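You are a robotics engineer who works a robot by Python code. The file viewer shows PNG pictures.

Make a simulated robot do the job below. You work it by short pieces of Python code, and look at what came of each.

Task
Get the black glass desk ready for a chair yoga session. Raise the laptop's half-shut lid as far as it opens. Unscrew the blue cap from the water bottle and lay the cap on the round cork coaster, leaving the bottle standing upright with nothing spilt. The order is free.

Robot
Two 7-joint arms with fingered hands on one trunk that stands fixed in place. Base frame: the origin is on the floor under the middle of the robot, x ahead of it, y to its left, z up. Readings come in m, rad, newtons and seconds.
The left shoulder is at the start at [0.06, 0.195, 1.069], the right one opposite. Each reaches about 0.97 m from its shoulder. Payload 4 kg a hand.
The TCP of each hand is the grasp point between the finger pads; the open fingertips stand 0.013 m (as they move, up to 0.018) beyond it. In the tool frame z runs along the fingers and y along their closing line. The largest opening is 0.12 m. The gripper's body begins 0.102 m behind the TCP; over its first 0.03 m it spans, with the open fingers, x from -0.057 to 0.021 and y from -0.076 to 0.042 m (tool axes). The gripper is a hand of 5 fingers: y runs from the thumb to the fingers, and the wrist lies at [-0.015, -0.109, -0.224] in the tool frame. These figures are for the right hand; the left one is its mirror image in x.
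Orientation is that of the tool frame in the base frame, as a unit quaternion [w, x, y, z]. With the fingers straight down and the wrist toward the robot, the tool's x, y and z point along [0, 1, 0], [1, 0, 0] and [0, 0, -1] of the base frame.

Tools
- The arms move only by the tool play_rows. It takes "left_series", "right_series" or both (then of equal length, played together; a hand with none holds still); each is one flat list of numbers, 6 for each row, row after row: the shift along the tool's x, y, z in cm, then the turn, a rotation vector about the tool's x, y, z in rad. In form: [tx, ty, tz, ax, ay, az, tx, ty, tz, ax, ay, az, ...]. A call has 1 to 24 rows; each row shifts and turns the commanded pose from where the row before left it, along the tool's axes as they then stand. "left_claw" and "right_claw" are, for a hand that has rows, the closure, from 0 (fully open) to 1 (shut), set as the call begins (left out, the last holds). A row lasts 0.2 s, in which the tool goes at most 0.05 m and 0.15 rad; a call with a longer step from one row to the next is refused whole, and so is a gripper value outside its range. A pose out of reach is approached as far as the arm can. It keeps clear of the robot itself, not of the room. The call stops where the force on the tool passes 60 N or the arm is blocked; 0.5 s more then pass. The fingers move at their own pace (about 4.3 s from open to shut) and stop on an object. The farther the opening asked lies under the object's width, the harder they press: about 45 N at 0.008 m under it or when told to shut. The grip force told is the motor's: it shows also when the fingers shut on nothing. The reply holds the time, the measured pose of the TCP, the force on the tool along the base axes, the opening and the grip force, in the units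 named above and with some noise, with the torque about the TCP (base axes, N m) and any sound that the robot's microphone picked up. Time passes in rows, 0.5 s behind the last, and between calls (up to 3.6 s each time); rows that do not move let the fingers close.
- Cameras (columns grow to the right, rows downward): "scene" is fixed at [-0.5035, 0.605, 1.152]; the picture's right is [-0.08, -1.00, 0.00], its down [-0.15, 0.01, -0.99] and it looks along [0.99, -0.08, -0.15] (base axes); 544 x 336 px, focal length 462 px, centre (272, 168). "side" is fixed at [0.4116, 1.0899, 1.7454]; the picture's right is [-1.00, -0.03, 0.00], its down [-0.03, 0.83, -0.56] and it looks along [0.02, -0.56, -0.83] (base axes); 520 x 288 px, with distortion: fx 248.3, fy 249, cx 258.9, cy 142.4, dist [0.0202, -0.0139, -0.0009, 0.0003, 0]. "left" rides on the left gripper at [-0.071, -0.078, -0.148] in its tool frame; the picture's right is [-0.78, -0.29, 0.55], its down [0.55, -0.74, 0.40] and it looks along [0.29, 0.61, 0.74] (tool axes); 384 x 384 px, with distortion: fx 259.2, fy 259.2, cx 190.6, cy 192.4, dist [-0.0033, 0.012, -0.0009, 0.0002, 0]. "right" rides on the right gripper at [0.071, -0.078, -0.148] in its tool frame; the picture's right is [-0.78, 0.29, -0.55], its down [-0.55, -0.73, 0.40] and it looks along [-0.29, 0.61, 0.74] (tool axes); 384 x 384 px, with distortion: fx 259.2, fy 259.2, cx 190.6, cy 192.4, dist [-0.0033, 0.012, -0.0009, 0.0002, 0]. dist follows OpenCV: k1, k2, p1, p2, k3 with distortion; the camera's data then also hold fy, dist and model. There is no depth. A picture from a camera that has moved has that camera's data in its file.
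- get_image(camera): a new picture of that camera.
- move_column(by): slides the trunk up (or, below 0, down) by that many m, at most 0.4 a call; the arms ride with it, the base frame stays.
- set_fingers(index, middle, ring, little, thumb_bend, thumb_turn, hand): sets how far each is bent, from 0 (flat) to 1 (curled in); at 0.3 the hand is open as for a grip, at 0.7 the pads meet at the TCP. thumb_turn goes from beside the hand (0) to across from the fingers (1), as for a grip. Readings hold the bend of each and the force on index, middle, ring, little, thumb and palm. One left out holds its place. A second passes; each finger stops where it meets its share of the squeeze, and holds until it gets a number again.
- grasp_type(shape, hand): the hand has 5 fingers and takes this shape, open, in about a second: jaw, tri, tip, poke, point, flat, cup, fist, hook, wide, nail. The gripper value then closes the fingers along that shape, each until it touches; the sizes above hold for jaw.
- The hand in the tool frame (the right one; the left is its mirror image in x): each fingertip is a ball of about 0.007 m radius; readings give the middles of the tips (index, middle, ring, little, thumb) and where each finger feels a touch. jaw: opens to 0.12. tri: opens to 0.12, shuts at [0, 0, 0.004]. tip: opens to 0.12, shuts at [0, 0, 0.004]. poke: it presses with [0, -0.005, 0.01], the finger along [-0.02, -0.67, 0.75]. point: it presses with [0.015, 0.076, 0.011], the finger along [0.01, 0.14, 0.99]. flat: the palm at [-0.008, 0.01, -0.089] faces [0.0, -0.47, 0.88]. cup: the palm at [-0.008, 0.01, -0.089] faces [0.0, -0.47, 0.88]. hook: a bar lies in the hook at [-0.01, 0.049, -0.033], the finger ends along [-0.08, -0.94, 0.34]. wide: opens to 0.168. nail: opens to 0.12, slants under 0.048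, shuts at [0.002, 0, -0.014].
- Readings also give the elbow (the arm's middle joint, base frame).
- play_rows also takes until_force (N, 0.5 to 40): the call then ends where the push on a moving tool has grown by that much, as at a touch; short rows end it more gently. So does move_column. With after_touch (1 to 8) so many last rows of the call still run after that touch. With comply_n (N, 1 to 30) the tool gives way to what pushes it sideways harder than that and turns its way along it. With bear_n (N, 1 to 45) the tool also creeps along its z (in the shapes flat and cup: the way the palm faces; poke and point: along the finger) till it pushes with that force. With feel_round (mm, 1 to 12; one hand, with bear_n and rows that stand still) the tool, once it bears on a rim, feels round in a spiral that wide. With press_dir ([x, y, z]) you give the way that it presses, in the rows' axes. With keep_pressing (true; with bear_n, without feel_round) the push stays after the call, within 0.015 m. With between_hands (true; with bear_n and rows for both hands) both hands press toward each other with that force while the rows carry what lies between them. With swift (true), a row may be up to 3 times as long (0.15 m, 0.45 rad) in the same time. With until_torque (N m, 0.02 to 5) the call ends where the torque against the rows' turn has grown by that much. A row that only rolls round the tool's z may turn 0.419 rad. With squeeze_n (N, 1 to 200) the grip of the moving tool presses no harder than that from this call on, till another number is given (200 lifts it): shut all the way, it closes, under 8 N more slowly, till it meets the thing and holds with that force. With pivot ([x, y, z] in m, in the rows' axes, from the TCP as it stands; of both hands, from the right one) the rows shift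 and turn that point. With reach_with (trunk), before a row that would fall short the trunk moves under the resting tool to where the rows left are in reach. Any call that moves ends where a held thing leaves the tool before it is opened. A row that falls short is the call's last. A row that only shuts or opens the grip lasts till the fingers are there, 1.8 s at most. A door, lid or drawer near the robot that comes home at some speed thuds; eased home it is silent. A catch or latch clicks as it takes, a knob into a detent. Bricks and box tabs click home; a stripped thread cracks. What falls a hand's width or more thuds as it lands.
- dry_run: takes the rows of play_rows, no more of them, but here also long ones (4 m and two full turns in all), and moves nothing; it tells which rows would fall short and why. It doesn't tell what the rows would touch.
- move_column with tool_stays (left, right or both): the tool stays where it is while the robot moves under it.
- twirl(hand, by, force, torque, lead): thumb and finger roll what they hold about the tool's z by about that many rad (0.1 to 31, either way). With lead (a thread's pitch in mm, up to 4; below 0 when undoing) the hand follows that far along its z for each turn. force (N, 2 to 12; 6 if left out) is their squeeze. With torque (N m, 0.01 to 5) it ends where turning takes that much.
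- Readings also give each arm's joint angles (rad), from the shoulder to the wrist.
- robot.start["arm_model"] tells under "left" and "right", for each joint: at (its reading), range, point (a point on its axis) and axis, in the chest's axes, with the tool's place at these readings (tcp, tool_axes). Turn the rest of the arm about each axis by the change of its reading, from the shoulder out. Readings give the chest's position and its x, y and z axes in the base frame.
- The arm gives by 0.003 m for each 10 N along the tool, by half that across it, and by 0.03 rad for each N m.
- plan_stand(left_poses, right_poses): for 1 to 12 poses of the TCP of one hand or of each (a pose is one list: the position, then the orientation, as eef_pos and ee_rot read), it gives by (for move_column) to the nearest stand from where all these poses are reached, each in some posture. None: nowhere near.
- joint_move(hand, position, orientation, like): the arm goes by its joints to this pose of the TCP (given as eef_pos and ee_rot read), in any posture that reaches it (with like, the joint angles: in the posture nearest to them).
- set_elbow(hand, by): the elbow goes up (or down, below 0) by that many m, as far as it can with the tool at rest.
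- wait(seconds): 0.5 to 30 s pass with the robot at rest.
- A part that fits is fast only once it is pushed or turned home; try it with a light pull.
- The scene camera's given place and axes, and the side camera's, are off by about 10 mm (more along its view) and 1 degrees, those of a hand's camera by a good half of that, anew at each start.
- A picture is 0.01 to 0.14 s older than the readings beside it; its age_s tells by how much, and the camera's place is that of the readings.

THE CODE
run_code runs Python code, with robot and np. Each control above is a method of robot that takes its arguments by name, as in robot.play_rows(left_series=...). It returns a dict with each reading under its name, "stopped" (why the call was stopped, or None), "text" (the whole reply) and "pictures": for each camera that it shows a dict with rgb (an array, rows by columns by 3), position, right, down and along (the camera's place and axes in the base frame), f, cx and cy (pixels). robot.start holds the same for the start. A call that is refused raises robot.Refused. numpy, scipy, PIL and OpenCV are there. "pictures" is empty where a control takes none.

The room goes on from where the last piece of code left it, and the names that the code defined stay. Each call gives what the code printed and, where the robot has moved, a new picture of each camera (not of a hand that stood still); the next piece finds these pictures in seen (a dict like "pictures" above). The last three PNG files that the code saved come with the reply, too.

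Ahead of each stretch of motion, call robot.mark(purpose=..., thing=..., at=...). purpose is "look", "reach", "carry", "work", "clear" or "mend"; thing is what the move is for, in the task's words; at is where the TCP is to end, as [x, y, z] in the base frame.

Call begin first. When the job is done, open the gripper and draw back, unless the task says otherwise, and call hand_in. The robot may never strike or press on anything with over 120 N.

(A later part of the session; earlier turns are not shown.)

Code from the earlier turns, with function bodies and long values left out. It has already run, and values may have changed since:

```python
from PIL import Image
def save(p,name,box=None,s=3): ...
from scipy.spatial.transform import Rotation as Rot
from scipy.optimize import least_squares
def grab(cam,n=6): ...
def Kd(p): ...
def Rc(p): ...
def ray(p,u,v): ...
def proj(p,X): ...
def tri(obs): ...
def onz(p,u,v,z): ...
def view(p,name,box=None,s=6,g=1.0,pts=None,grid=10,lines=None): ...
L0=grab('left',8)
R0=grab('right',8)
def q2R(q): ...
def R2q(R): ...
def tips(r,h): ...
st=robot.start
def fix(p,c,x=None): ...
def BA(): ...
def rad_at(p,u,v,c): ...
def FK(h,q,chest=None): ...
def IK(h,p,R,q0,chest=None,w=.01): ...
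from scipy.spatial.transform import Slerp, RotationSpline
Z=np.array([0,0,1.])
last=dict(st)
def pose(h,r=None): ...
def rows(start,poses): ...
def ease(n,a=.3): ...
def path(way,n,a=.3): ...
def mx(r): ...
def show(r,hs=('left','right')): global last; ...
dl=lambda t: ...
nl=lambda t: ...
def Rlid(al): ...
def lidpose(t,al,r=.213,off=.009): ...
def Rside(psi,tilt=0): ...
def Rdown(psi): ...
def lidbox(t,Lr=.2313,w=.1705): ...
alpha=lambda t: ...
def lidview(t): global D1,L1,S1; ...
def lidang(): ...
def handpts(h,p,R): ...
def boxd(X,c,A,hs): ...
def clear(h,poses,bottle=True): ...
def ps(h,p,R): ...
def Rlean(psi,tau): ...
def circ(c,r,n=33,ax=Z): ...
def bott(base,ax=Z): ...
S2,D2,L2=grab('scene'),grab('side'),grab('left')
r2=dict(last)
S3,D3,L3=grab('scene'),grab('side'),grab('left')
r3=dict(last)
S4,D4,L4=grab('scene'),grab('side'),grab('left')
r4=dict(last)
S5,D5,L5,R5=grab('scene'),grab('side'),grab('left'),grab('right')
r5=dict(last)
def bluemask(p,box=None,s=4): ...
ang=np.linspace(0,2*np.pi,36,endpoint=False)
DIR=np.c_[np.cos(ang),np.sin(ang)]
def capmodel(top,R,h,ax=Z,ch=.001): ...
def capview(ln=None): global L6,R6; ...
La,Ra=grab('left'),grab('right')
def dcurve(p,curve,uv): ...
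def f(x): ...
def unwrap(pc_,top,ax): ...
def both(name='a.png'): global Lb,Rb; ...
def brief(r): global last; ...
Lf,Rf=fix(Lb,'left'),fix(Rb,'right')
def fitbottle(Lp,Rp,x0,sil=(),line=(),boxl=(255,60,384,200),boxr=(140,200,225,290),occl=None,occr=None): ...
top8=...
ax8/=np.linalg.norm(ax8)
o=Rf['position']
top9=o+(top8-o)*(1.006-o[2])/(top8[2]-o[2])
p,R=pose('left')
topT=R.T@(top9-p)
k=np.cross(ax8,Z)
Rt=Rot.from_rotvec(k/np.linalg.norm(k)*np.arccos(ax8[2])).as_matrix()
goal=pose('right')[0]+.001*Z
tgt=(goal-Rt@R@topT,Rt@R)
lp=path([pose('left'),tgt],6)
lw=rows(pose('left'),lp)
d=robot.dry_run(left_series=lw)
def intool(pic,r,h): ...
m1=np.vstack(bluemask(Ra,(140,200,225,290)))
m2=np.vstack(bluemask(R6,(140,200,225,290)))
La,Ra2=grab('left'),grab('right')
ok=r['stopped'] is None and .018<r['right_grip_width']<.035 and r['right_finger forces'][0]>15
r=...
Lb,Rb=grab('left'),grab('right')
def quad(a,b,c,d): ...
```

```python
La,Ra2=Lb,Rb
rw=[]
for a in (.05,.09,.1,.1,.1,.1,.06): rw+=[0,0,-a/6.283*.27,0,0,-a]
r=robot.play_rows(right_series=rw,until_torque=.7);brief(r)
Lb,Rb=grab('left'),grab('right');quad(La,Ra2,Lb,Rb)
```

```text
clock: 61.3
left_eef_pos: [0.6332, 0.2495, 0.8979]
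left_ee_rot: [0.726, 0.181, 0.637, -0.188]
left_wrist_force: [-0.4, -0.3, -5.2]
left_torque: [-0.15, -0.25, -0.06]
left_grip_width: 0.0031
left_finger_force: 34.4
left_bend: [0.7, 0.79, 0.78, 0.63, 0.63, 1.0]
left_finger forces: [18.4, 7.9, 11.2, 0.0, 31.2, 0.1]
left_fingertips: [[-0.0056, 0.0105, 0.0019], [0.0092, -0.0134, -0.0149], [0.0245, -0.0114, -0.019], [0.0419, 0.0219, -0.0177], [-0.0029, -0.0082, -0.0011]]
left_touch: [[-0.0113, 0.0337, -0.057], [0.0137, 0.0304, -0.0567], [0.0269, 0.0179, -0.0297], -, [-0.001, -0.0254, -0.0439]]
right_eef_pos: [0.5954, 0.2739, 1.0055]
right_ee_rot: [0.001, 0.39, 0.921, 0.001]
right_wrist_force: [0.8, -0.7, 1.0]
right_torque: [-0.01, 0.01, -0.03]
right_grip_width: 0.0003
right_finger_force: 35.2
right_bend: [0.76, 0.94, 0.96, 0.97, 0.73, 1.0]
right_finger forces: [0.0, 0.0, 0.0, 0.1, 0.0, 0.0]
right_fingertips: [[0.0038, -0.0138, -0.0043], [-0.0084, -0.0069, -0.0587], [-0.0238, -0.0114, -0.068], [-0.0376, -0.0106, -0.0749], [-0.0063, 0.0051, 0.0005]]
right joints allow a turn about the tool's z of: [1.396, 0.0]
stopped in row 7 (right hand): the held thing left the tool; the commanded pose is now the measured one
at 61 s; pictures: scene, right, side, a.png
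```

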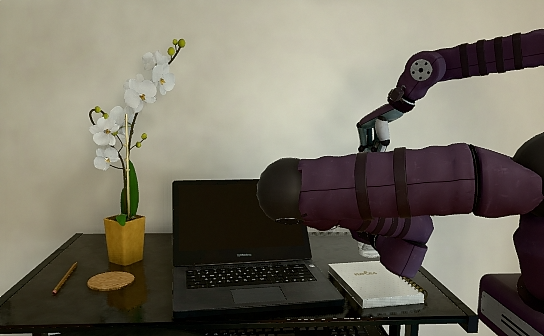

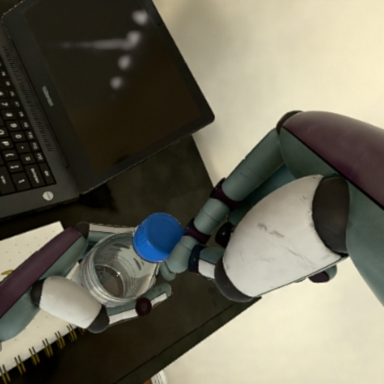

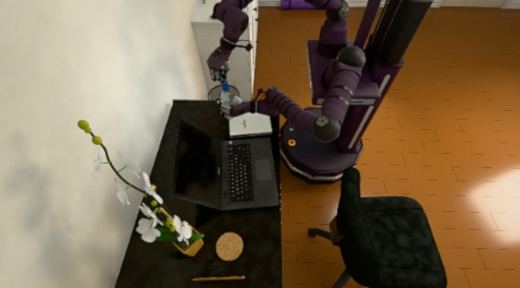

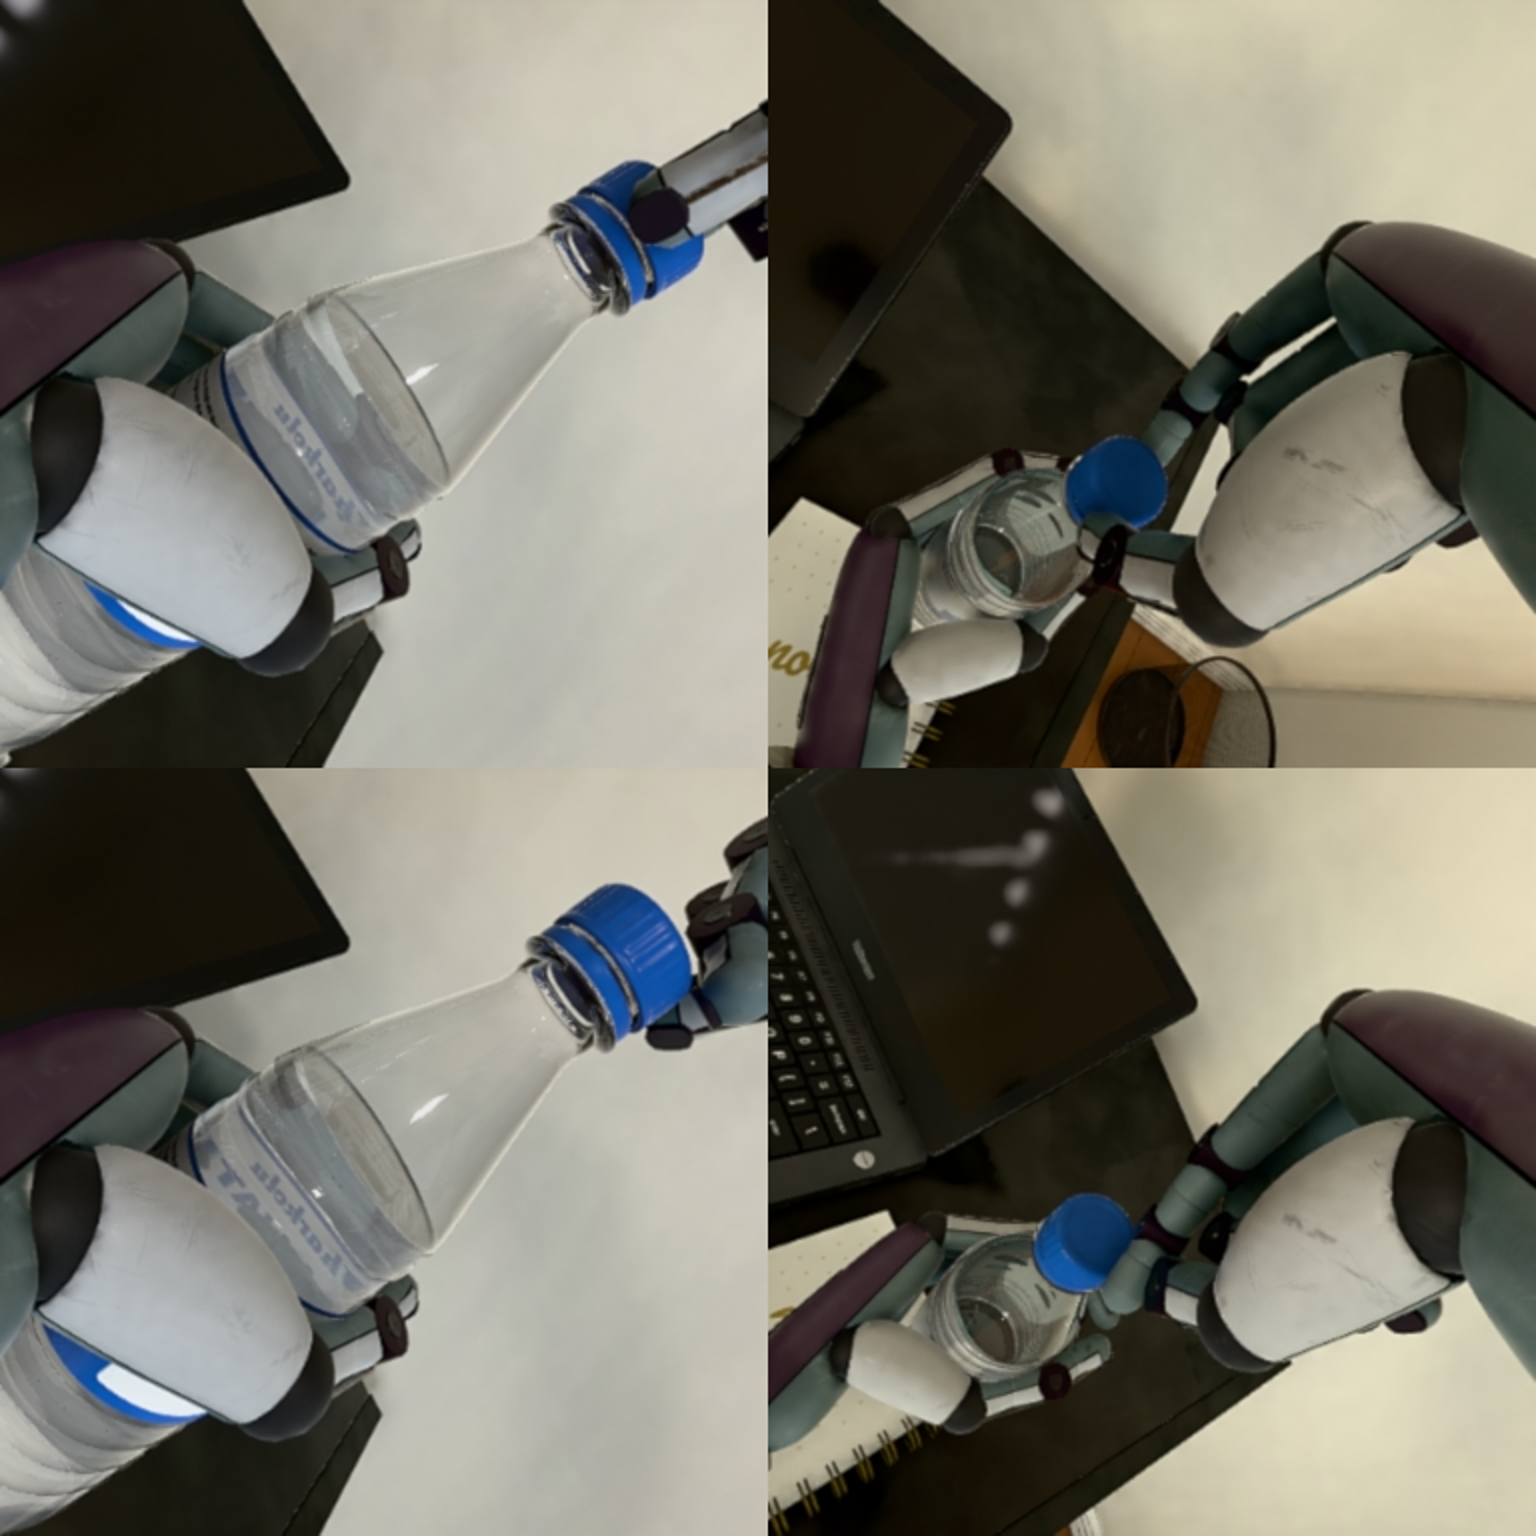

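```python
Lb,Rb=grab('left',10),grab('right',10)
Lf,Rf=fix(Lb,'left'),fix(Rb,'right');Sb=fix(grab('scene'),'scene');Db=fix(grab('side'),'side')
view(Lf,'a.png',s=3.5,grid=20,g=.7);view(Rf,'b.png',(40,180,240,340),s=6,grid=10,g=.7);view(Sb,'c.png',(330,210,450,290),s=8,g=.7)
```

```text
at 61 s; pictures: a.png, b.png, c.png
```

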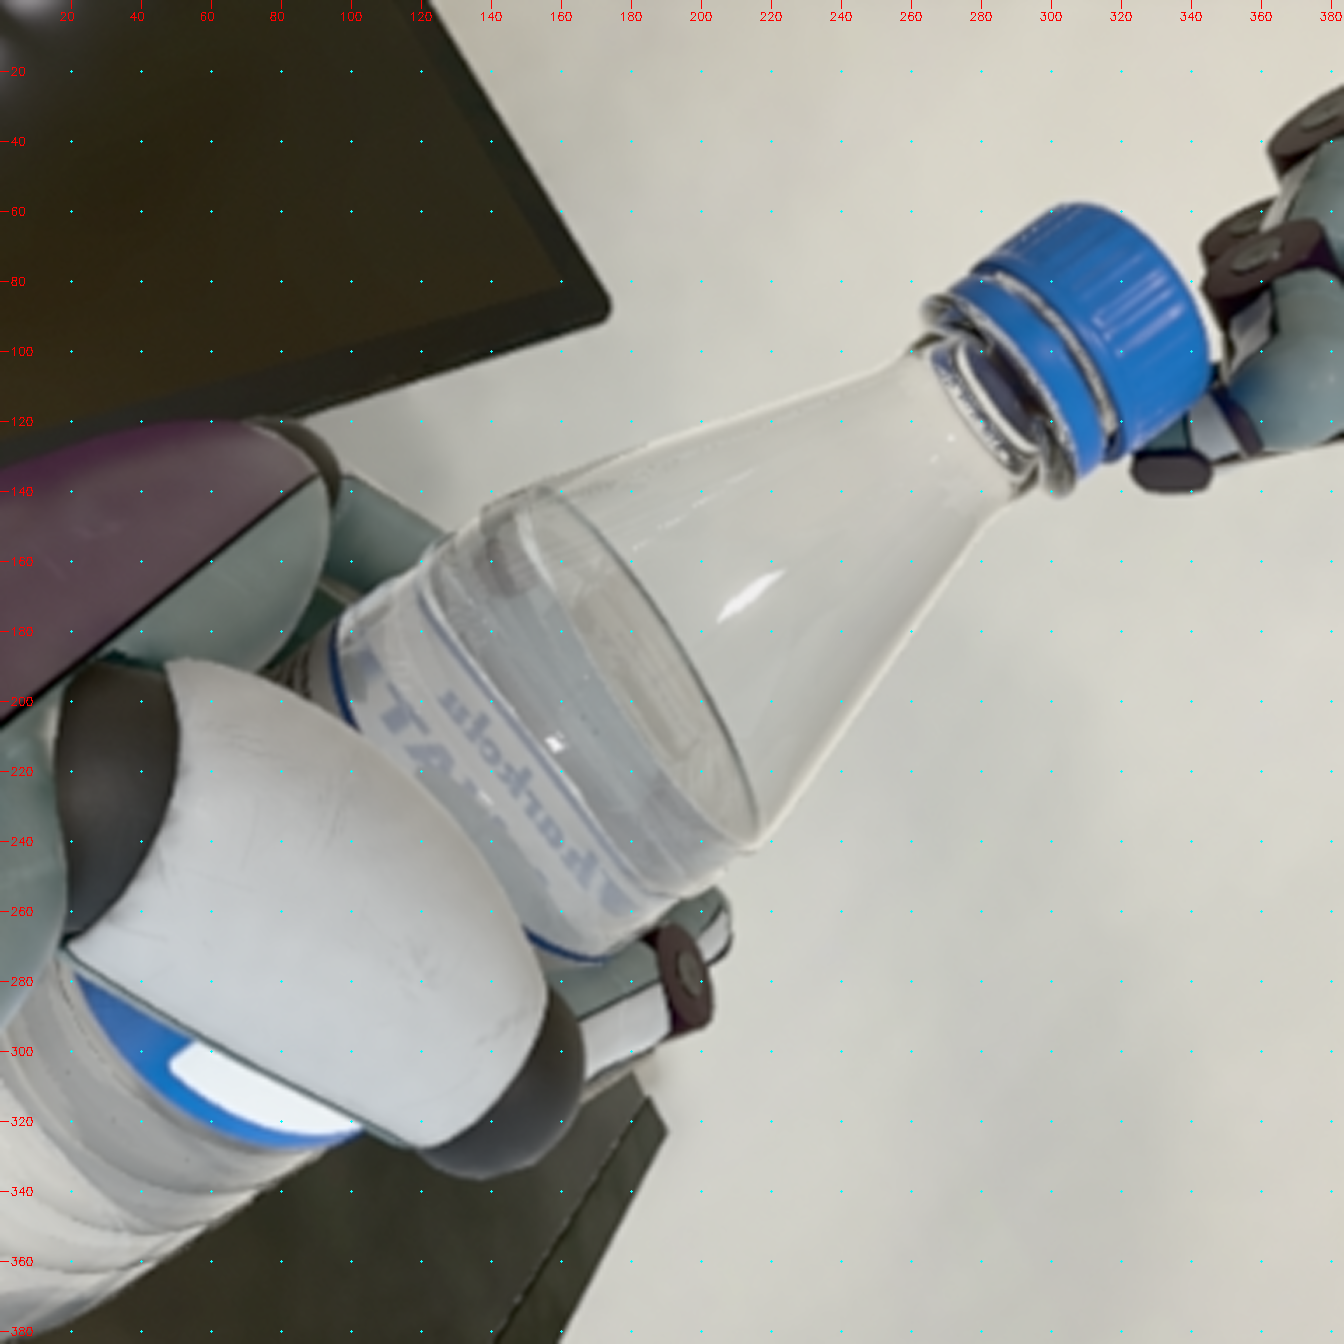

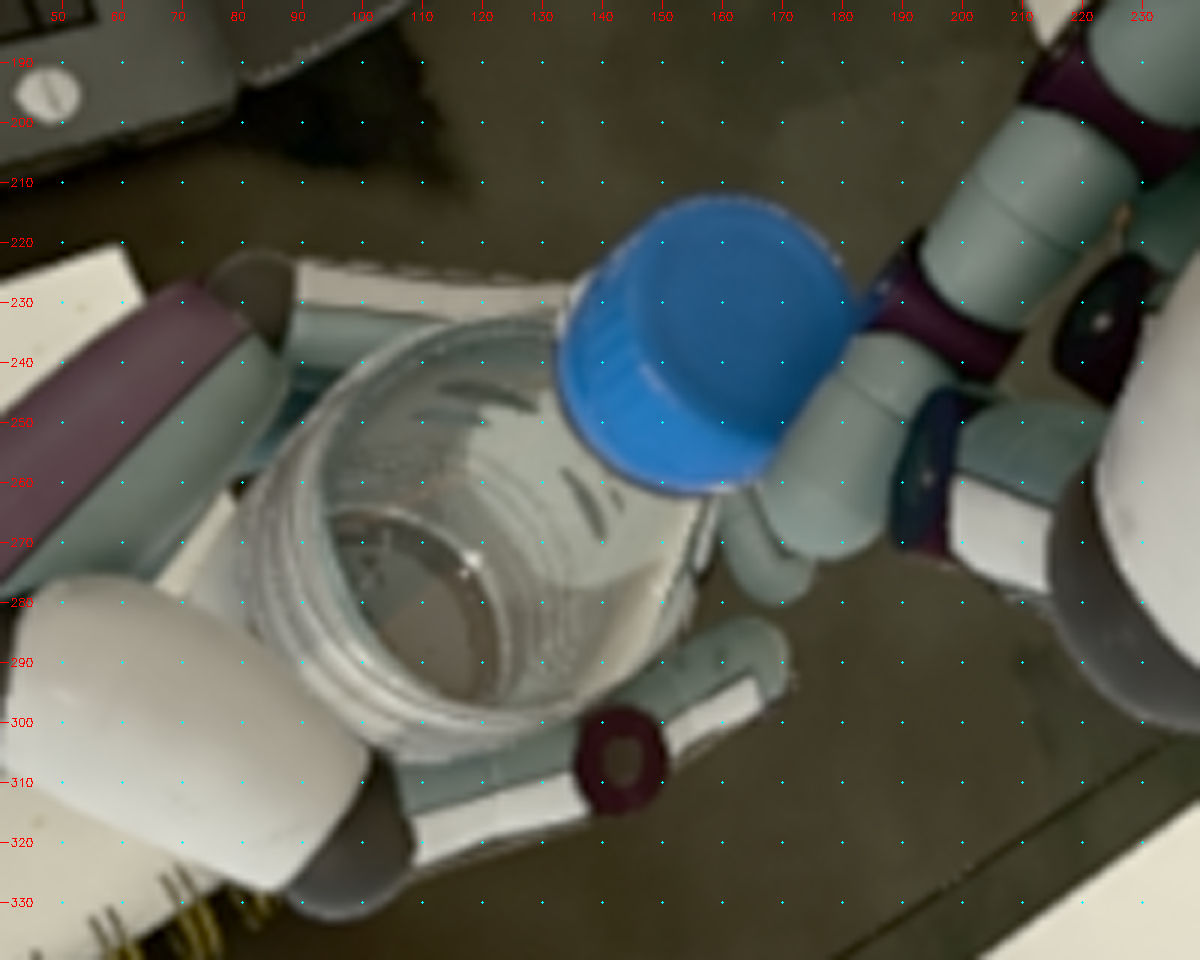

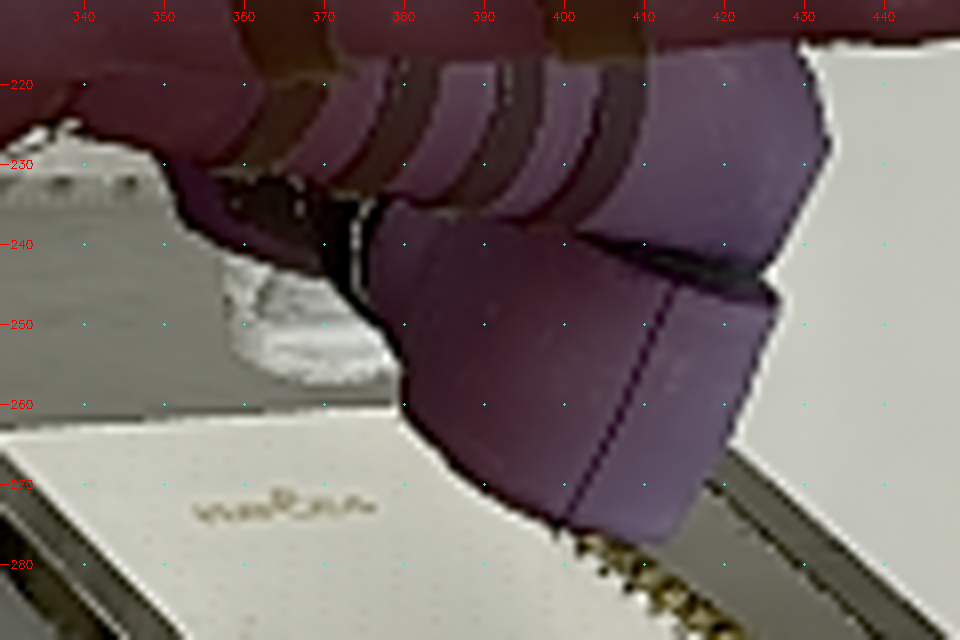

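```python
top10,ax10=fitbottle(Lb,Rb,[.582,.285,1.005,-0.05,.05],[(Lf,u) for u in [(80,189),(96,177),(20,376),(60,351),(96,328)]],
   [(Lf,u) for u in [(95.5,180),(95,190),(97,199),(101,208),(152,267),(160,271.5),(170,274)]],boxl=(255,50,346,150),boxr=(125,200,182,270),occr=(0,50))
p,R=pose('left');print('axis in tool',R.T@ax10,'top in tool',R.T@(top10-p),R.T@(top10-.11*ax10-p))
def bl(top,ax): return bott(top-.215*ax,ax)[:3]+[circ(top,.0149,ax=ax),circ(top-.0115*ax,.0149,ax=ax),circ(top-.0173*ax,.0149,ax=ax)]
ln=bl(top10,ax10)
view(Lf,'a.png',s=2.5,lines=ln,grid=0,g=.7);view(Rf,'b.png',(40,180,240,340),s=5,lines=ln,grid=0,g=.7,pts=tips(last,'right')[[0,4]]);view(Sb,'c.png',(330,210,410,280),s=6,g=.7,lines=ln)
def RsideR(phi):
    phi=np.radians(phi);z=np.array([np.cos(phi),np.sin(phi),0]);return np.array([Z,np.cross(z,Z),z]).T
for ph in (60,75,90):
    c=np.array([.59,.275,1.0]);p,R=pose('right')
    seq=[(p+[0.01,-.04,.02],R),(c-.05*RsideR(ph)[:,2],RsideR(ph)),(c,RsideR(ph))]+[(c,RsideR(ph+a)) for a in (15,30,45,60,75)]
    print(ph,robot.dry_run(right_series=rows(pose('right'),seq))['text'].split('\n')[0])
    q=np.array(last['right_joint angles']);cur=pose('right')
    for w in seq:
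        for p,R in path([cur,w],6): q,er=IK('right',p,R,q)
        cur=w
        if ph==75: pts=FK('right',q)[2];print(q.round(2),round(er,3),'elbow',pts[3].round(2),'w',pts[5].round(2))
```

```text
fit [ 0.5867  0.2882  1.0015 -0.031   0.0755] 0.9701165671349679 [ 0.5 -0.5 -0.7  0.9  1.7  0.8  1.4  1.4  0.8 -1.2 -0.9 -0.6]
axis in tool [-0.9956  0.0727  0.0592] top in tool [-0.1099  0.0124 -0.0464] [-0.0004  0.0044 -0.0529]
60 every row is in reach
75 right hand would fall short: row 8 (row 8: the arm is stretched; short by 0.0 m and 0.052 rad; another posture of the arm reaches the last pose; with reach_with the robot looks for a place from which the rows are in reach)
[-0.31  0.94  0.52  1.14  2.35 -0.79 -2.98] 0.0 elbow [ 0.35 -0.15  1.28] w [0.54 0.15 1.25]
[ 0.15  1.12  0.54  1.99  2.75  1.05 -2.27] 0.0 elbow [ 0.39 -0.26  1.18] w [0.41 0.04 0.99]
[ 0.04  1.2   0.55  1.86  2.82  1.03 -2.3 ] 0.0 elbow [ 0.4  -0.22  1.16] w [0.43 0.09 0.99]
[ 0.16  1.21  0.62  1.69  2.38  0.67 -2.02] 0.0 elbow [ 0.4  -0.26  1.15] w [0.48 0.05 0.99]
[ 0.13  1.2   0.66  1.45  1.62  0.5  -1.25] 0.0 elbow [ 0.4  -0.25  1.15] w [0.54 0.03 0.99]
[-0.05  1.2   0.47  1.19  1.21  0.77 -0.69] 0.0 elbow [ 0.4  -0.19  1.17] w [0.61 0.03 0.99]
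[-0.17  1.34  0.39  0.82  0.98  1.1  -0.38] 0.0 elbow [ 0.4  -0.14  1.14] w [0.67 0.04 0.99]
[-0.19  1.8   2.03  0.34 -0.82  1.48  0.1 ] 0.009 elbow [ 0.4  -0.08  1.04] w [0.73 0.07 0.99]
90 right hand would fall short: row 7, 8 (row 7: the arm is stretched; short by 0.0 m and 0.052 rad; no clear posture reaches the last pose from here; it does with the tool turned by [0.0, 0.0, -0.524] rad about the base axes; with reach_with the robot looks for a place from which the rows are in reach)
at 61 s; pictures: scene, side, a.png, b.png, c.png
```

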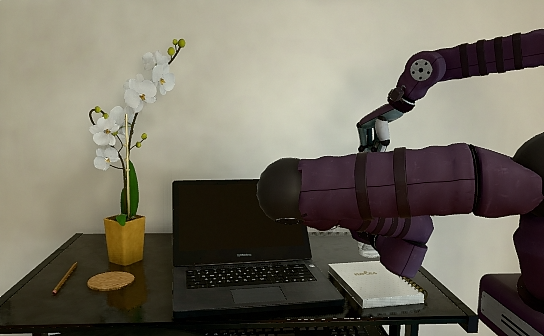

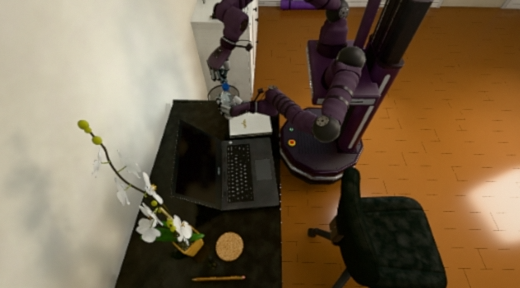

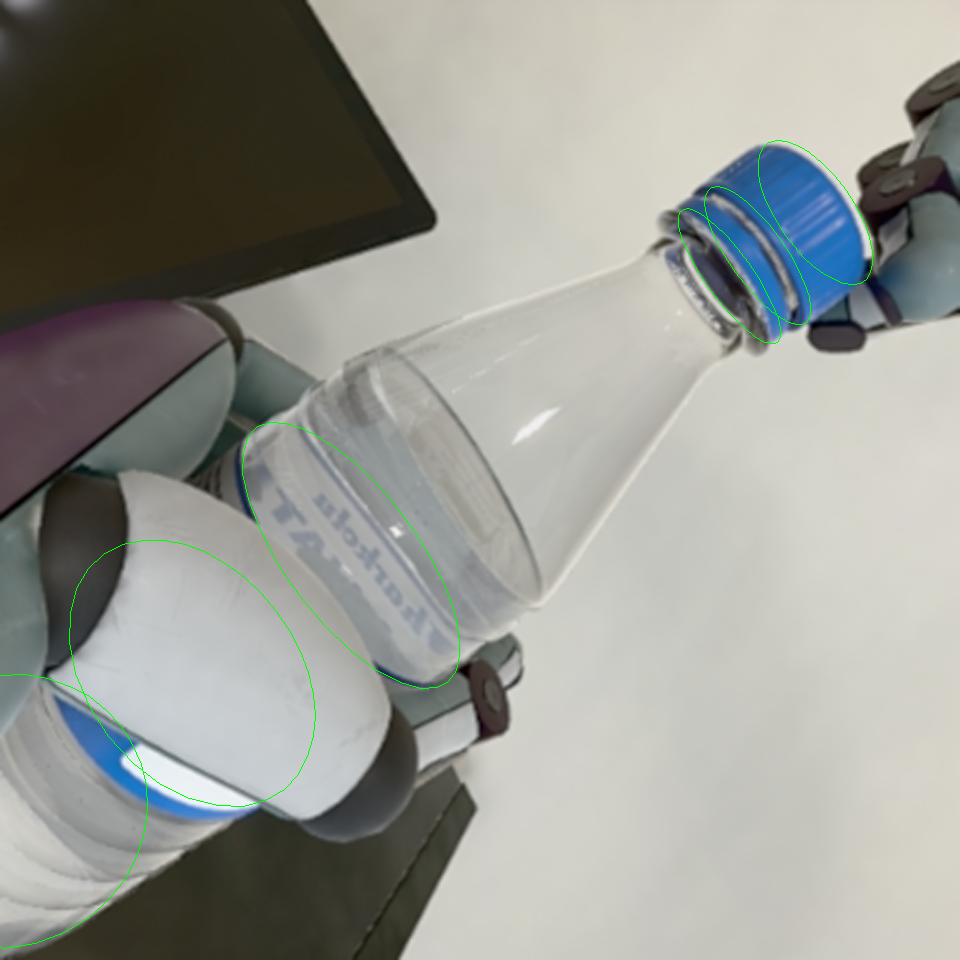

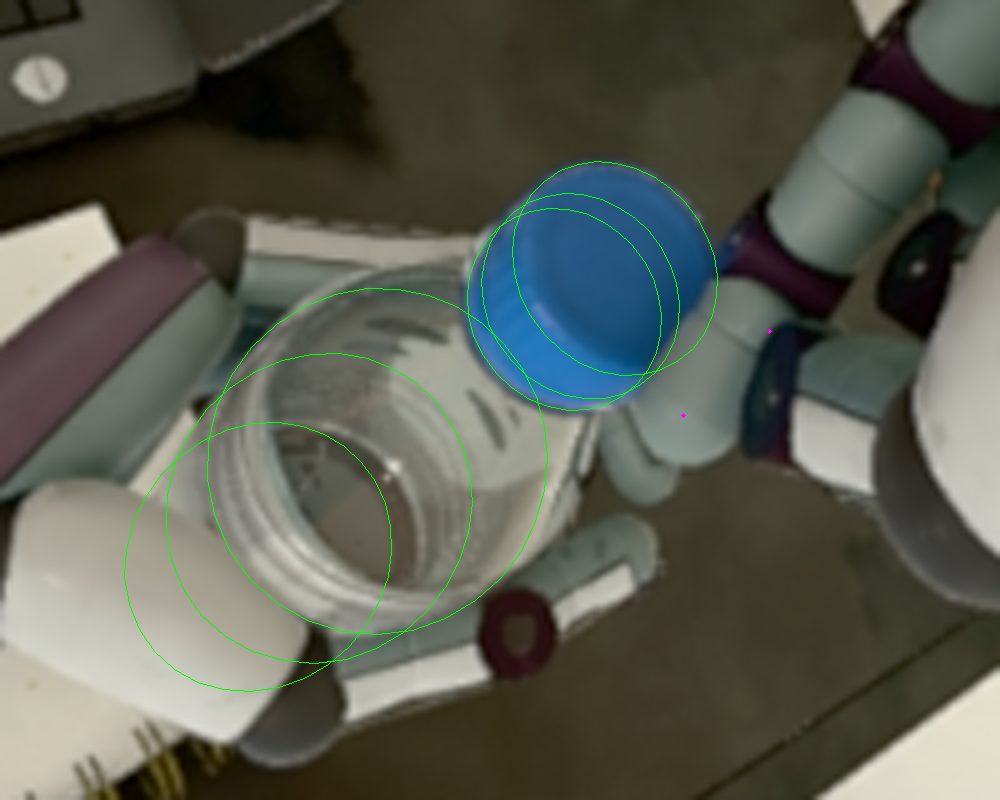

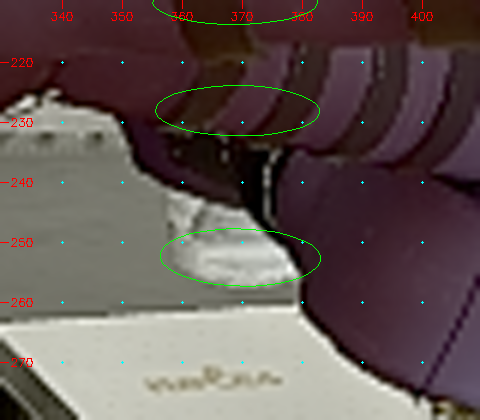

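```python
def upright(top,ax,goal):
    p,R=pose('left');k=np.cross(ax,Z);Rt=Rot.from_rotvec(k/np.linalg.norm(k)*np.arccos(ax[2])).as_matrix()
    return goal-Rt@(top-p),Rt@R
goal=np.array([.585,.283,1.002])
tl=upright(top10,ax10,goal)
Rs=RsideR(72);p,R=pose('right')
sl=Slerp([0,1],Rot.from_matrix([R,Rs]))
pre=goal-.0065*Z-.045*Rs[:,2]
rp=path([(p,R),(p+[.008,-.02,.02],sl(.12).as_matrix()),(pre+[.008,0,.018],sl(.6).as_matrix()),(pre,Rs)],18,.22)
lp=[pose('left')]*6+path([pose('left'),tl],10)+[tl]*2
rw,lw=rows(pose('right'),rp),rows(pose('left'),lp);print(mx(rw),mx(lw),clear('left',lp,False))
d=robot.dry_run(left_series=lw,right_series=rw);print(d['text']);assert d['text'].startswith('every row is in reach')
robot.mark(purpose='mend',thing="blue cap",at=pre.tolist())
r=robot.play_rows(left_series=lw,right_series=rw,right_claw=.55);show(r);print(pre,R2q(Rs))
Lb,Rb=grab('left',10),grab('right',10)
Lf,Rf=fix(Lb,'left'),fix(Rb,'right');Db=fix(grab('side'),'side');T2=tips(last,'right')[[0,4]]
ln=bl(goal,Z)
view(Lf,'a.png',s=3,lines=ln,grid=20,g=.7,pts=T2);view(Rf,'b.png',s=3,lines=ln,grid=20,g=.7,pts=T2);view(Db,'c.png',(190,40,290,130),s=8,g=.7,lines=ln,pts=T2)
```

```text
(np.float64(1.26), np.float64(0.122), 18) (np.float64(0.09), np.float64(0.01), 18) {'lid': 0.072, 'base': 0.085, 'desk': 0.048, 'nb': 0.023, 'chair': 0.313, 'pot': 0.469, 'flower': 0.49}
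every row is in reach
left fingertips at the last pose, as now bent (base frame): [[0.633, 0.26, 0.9], [0.609, 0.249, 0.882], [0.608, 0.253, 0.867], [0.627, 0.281, 0.852], [0.622, 0.246, 0.895]]
right fingertips at the last pose, as now bent (base frame): [[0.557, 0.241, 1.0], [0.546, 0.187, 0.988], [0.541, 0.179, 0.972], [0.538, 0.173, 0.959], [0.576, 0.239, 0.989]]
clock: 65.5
left_eef_pos: [0.6278, 0.2528, 0.8927]
left_ee_rot: [0.708, 0.205, 0.655, -0.164]
left_wrist_force: [0.3, -0.8, -4.3]
left_torque: [-0.11, -0.2, -0.01]
left_grip_width: 0.0031
left_finger_force: 34.4
left_shape: fingers
left_bend: [0.7, 0.79, 0.78, 0.63, 0.63, 1.0]
left_finger forces: [18.5, 7.9, 10.8, 0.0, 31.5, 0.0]
left_fingertips: [[-0.0056, 0.0105, 0.0019], [0.0092, -0.0134, -0.0149], [0.0245, -0.0114, -0.019], [0.0419, 0.0219, -0.0177], [-0.0029, -0.0082, -0.0011]]
left_touch: [[-0.0112, 0.0332, -0.0569], [0.013, 0.0308, -0.0569], [0.0273, 0.0181, -0.0305], -, [-0.0007, -0.0265, -0.0447]]
left_joint angles: [-1.854, -1.274, -2.126, 2.307, -0.565, -1.237, 0.333]
left_elbow: [0.1848, 0.5256, 1.035]
right_eef_pos: [0.5716, 0.2411, 0.9969]
right_ee_rot: [-0.416, 0.572, 0.416, 0.572]
right_wrist_force: [0.0, 0.8, -0.1]
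right_torque: [0.0, 0.05, 0.0]
right_grip_width: 0.0552
right_finger_force: 0.1
right_shape: tip
right_bend: [0.52, 0.93, 0.95, 0.96, 0.51, 1.0]
right_finger forces: [0.1, 0.0, 0.1, 0.0, 0.0, 0.0]
right_fingertips: [[0.0004, 0.0338, 0.0055], [-0.0081, -0.0071, -0.0552], [-0.0238, -0.0103, -0.0659], [-0.0373, -0.0109, -0.0725], [0.0001, -0.0355, 0.0034]]
right_joint angles: [0.003, 1.086, 0.435, 2.012, 2.855, 1.173, -2.211]
right_elbow: [0.387, -0.2288, 1.2019]
left joints allow a turn about the tool's z of: [5.061, -4.363]
right joints allow a turn about the tool's z of: [0.0, -2.094]
trunk travel left (down, up): [-0.491, 0.099]
chest position: [0.002, 0.0006, 1.0676]
[0.5711 0.2402 0.9955] [-0.41562693777745346, 0.5720614028176844, 0.41562693777745346, 0.5720614028176844]
at 65 s; pictures: scene, right, left, side, a.png, b.png, c.png
```

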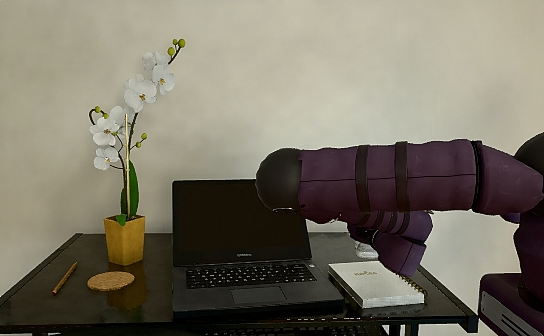

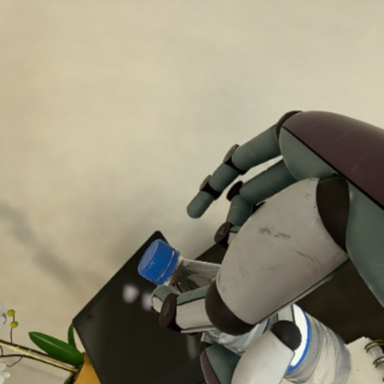

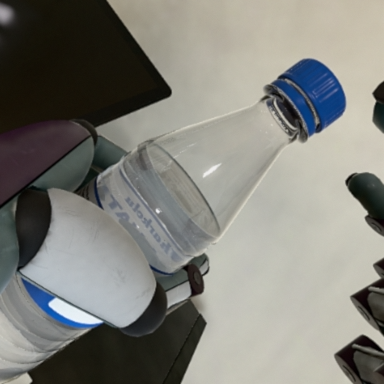

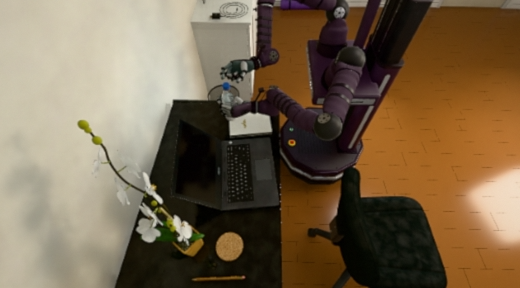

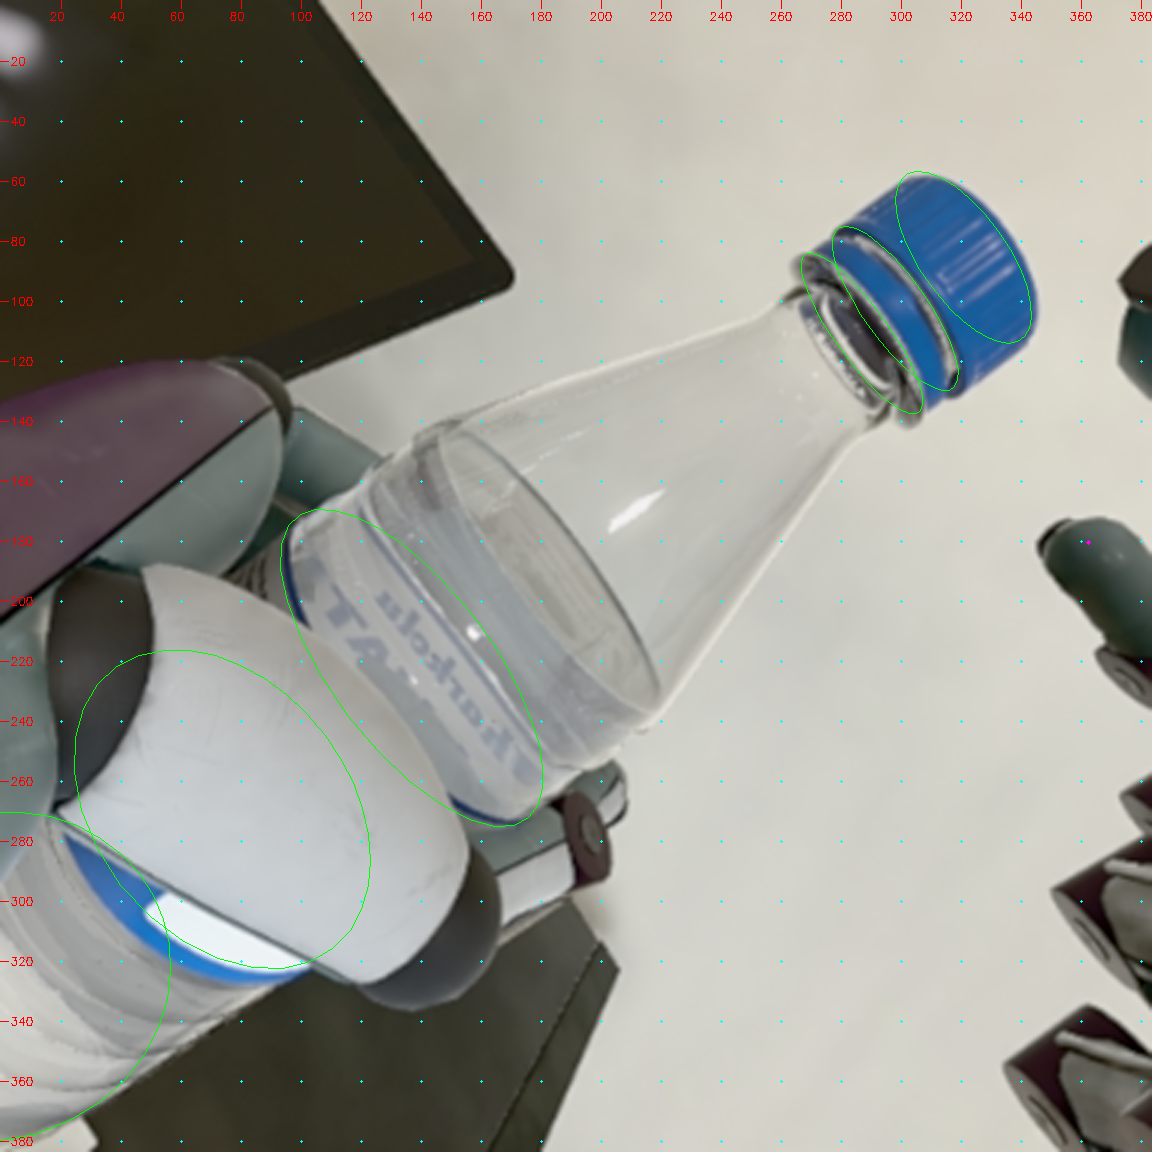

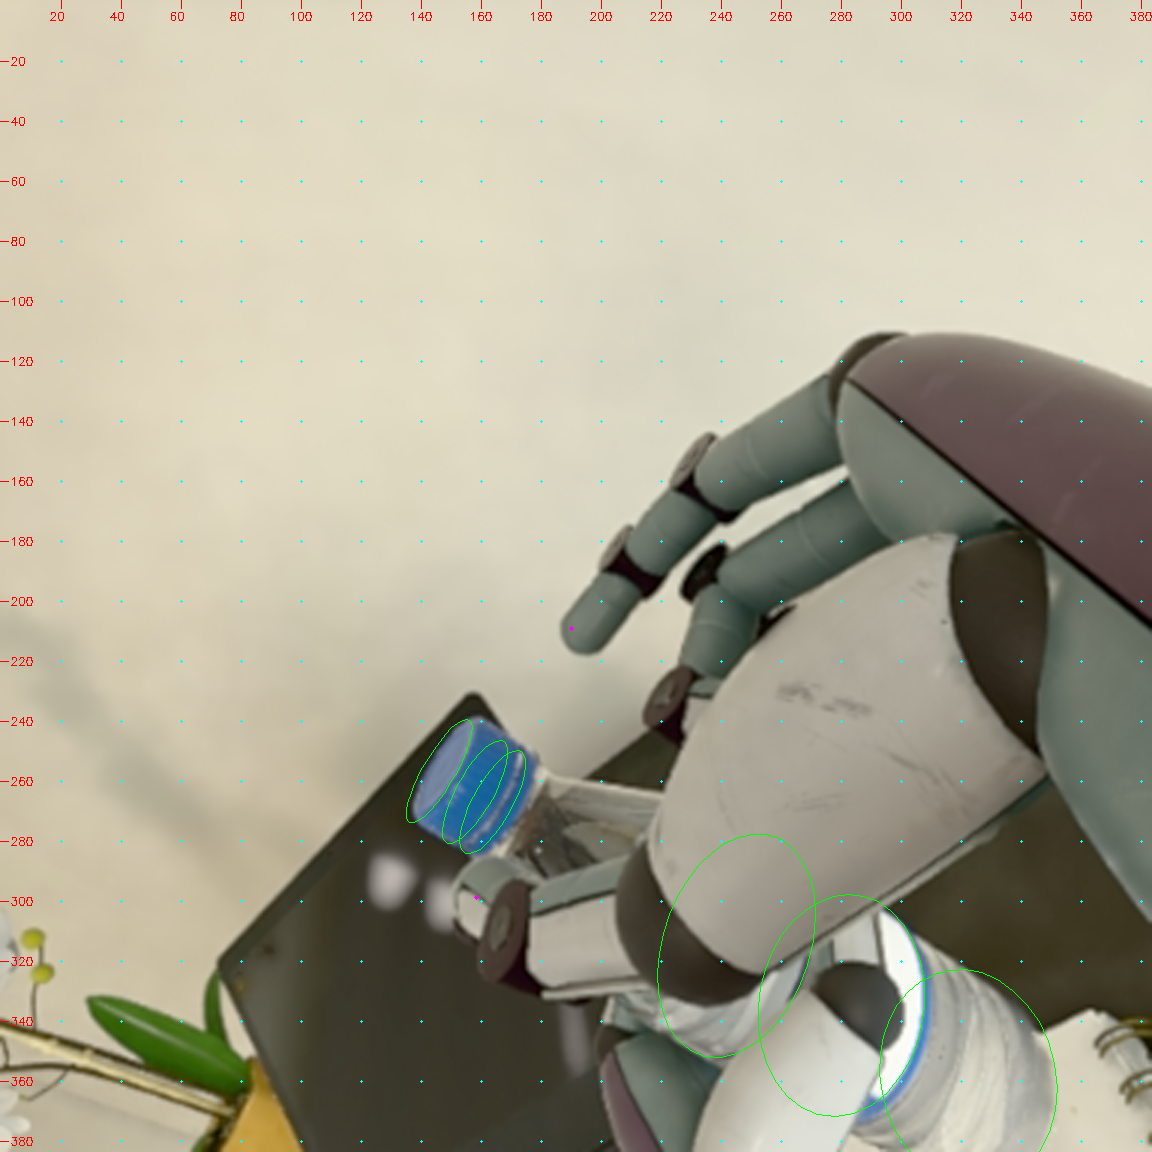

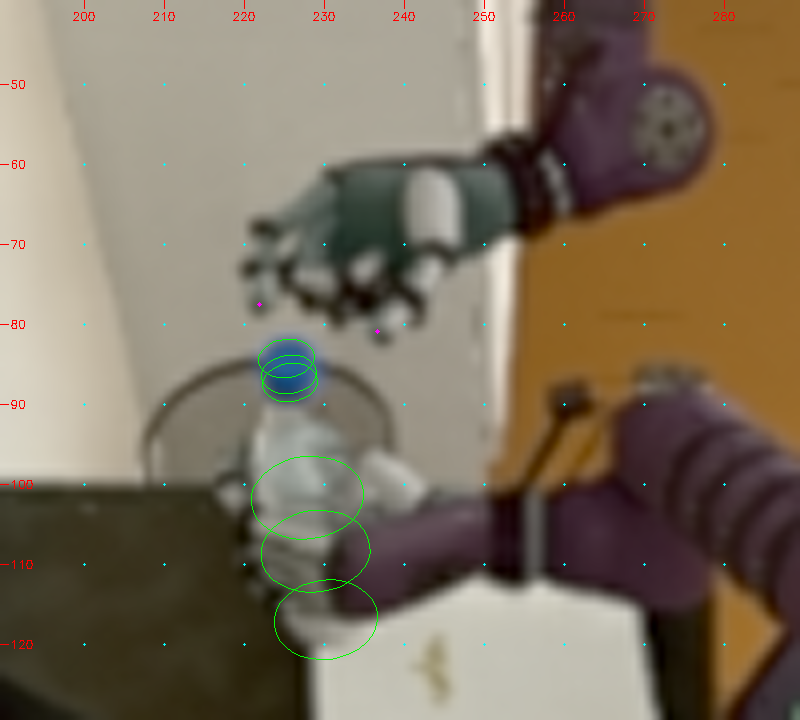

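```python
mount={}
for h,pic in (('left',L0),('right',R0)):
    pf=fix(pic,h);p,R=pose(h,st);mount[h]=(R.T@(pf['position']-p),R.T@Rc(pf))
def hcam(pic,h,r=None):
    p,R=pose(h,r);q=dict(pic);q['position']=p+R@mount[h][0];q['right'],q['down'],q['along']=(R@mount[h][1]).T;return q
def capmodel(top,R,h,ax=Z): return np.vstack([circ(top,R-.0025,49,ax),circ(top-.0007*ax,R-.001,49,ax),circ(top-.002*ax,R-.0003,49,ax),circ(top-min(h,.011)*ax,R,49,ax),circ(top-h*ax,R,49,ax)])
def fitcap(views,x0,h=.0177,R=.0151,ax=Z):
    ms=[np.vstack(bluemask(v[0],v[1])) for v in views]
    w=lambda o:np.ones(36) if o is None else 1.*~(((np.degrees(ang)-o[0])%360)<=(o[1]-o[0])%360)
    f=lambda x:np.concatenate([w(v[2])*((proj(v[0],capmodel(x,R,h,ax))@DIR.T).max(0)-(m@DIR.T).max(0)) for v,m in zip(views,ms)])
    s=least_squares(f,x0,x_scale=.001,loss='soft_l1');print('cap',s.x,'rms',np.std(s.fun).round(2));return s.x
Lf,Rf=hcam(Lb,'left'),hcam(Rb,'right')
top11=fitcap([(Lf,(255,50,352,150),None),(Rf,(130,230,185,290),(60,120))],goal)
p,R=pose('right');print(R.T@(top11-p))
ln=bl(top11,Z)[3:]
view(Lf,'a.png',(244,40,384,220),s=5,lines=ln,g=.7,pts=T2);view(Rf,'b.png',(120,190,240,330),s=6,lines=ln,g=.7,pts=T2)
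```

```text
cap [0.5855 0.2832 1.0032] rms 2.1
[0.0063 0.0003 0.0444]
at 65 s; pictures: a.png, b.png
```

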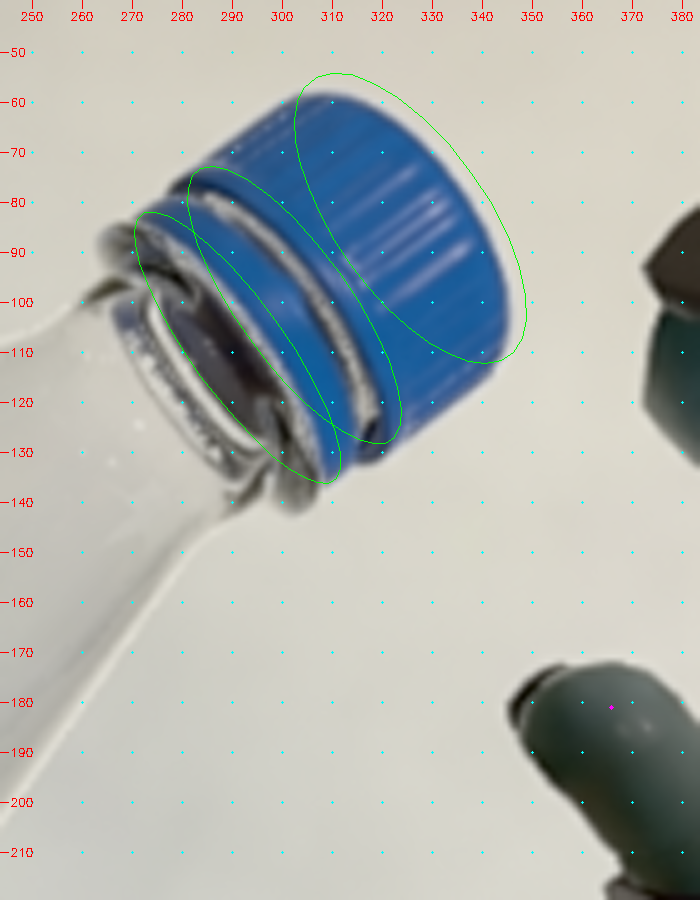

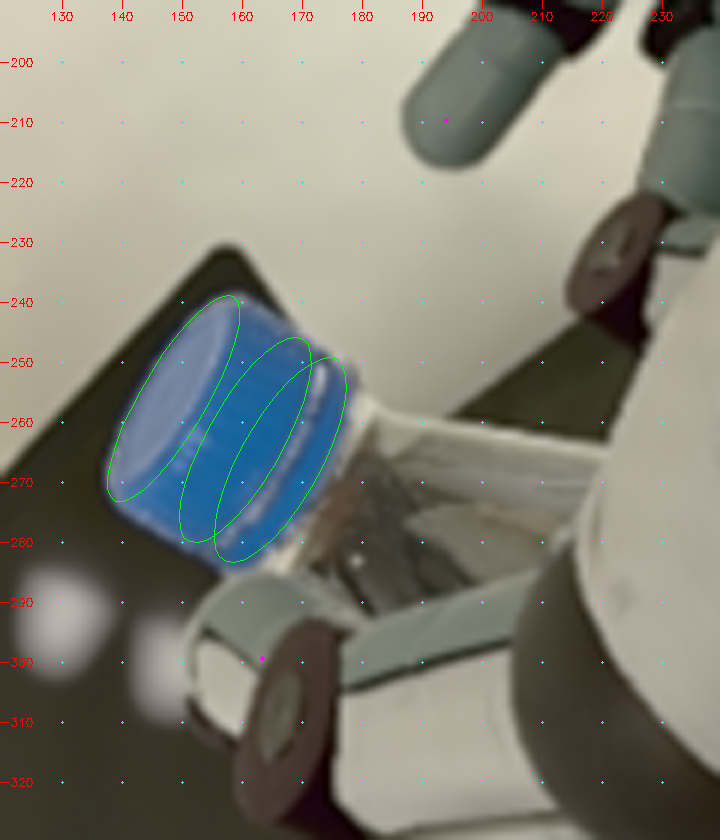

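```python
p,R=pose('right');tg=p+R@np.array([-.0008,.0003,.041])
robot.mark(purpose='reach',thing="blue cap",at=tg.tolist())
r=robot.play_rows(right_series=rows((p,R),path([(p,R),(tg,R)],6)),right_claw=.64);brief(r);print(tg)
Lb,Rb=grab('left',8),grab('right',8)
Lf,Rf=hcam(Lb,'left'),hcam(Rb,'right');T2=tips(last,'right')[[0,4]]
top11=top11-.0008*Z
ln=bl(top11,Z)[3:]+[T2,np.array([top11,top11-.012*Z])]
view(Lf,'a.png',(244,10,384,190),s=5,lines=ln,g=.7,pts=T2);view(Rf,'b.png',(120,190,240,330),s=6,lines=ln,g=.7,pts=T2)
```

```text
clock: 67.1
left_eef_pos: [0.6279, 0.2527, 0.8928]
left_ee_rot: [0.708, 0.205, 0.655, -0.164]
left_wrist_force: [0.0, 0.1, -3.6]
left_torque: [-0.11, -0.18, 0.01]
left_grip_width: 0.0031
left_finger_force: 33.9
left_bend: [0.7, 0.79, 0.78, 0.63, 0.63, 1.0]
left_finger forces: [18.5, 7.9, 10.8, 0.0, 31.5, 0.0]
left_fingertips: [[-0.0056, 0.0105, 0.0019], [0.0092, -0.0134, -0.0149], [0.0245, -0.0114, -0.019], [0.0419, 0.0219, -0.0177], [-0.0044, -0.0077, -0.0004]]
left_touch: [[-0.0109, 0.0333, -0.0571], [0.0135, 0.0315, -0.0572], [0.0276, 0.018, -0.0303], -, [-0.0003, -0.0255, -0.0439]]
right_eef_pos: [0.5851, 0.2785, 0.9952]
right_ee_rot: [-0.416, 0.571, 0.415, 0.573]
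right_wrist_force: [-0.6, 0.1, -0.1]
right_torque: [0.01, 0.01, 0.01]
right_grip_width: 0.0422
right_finger_force: 0.0
right_bend: [0.56, 0.93, 0.95, 0.96, 0.56, 1.0]
right_finger forces: [0.0, 0.0, 0.0, 0.0, 0.1, 0.0]
right_fingertips: [[-0.0002, 0.0278, 0.0048], [-0.0081, -0.0071, -0.0552], [-0.0238, -0.0103, -0.0659], [-0.0373, -0.0109, -0.0725], [0.0001, -0.0302, 0.0046]]
right joints allow a turn about the tool's z of: [0.0, -2.269]
[0.5845 0.28   0.9961]
at 67 s; pictures: scene, right, side, a.png, b.png
```

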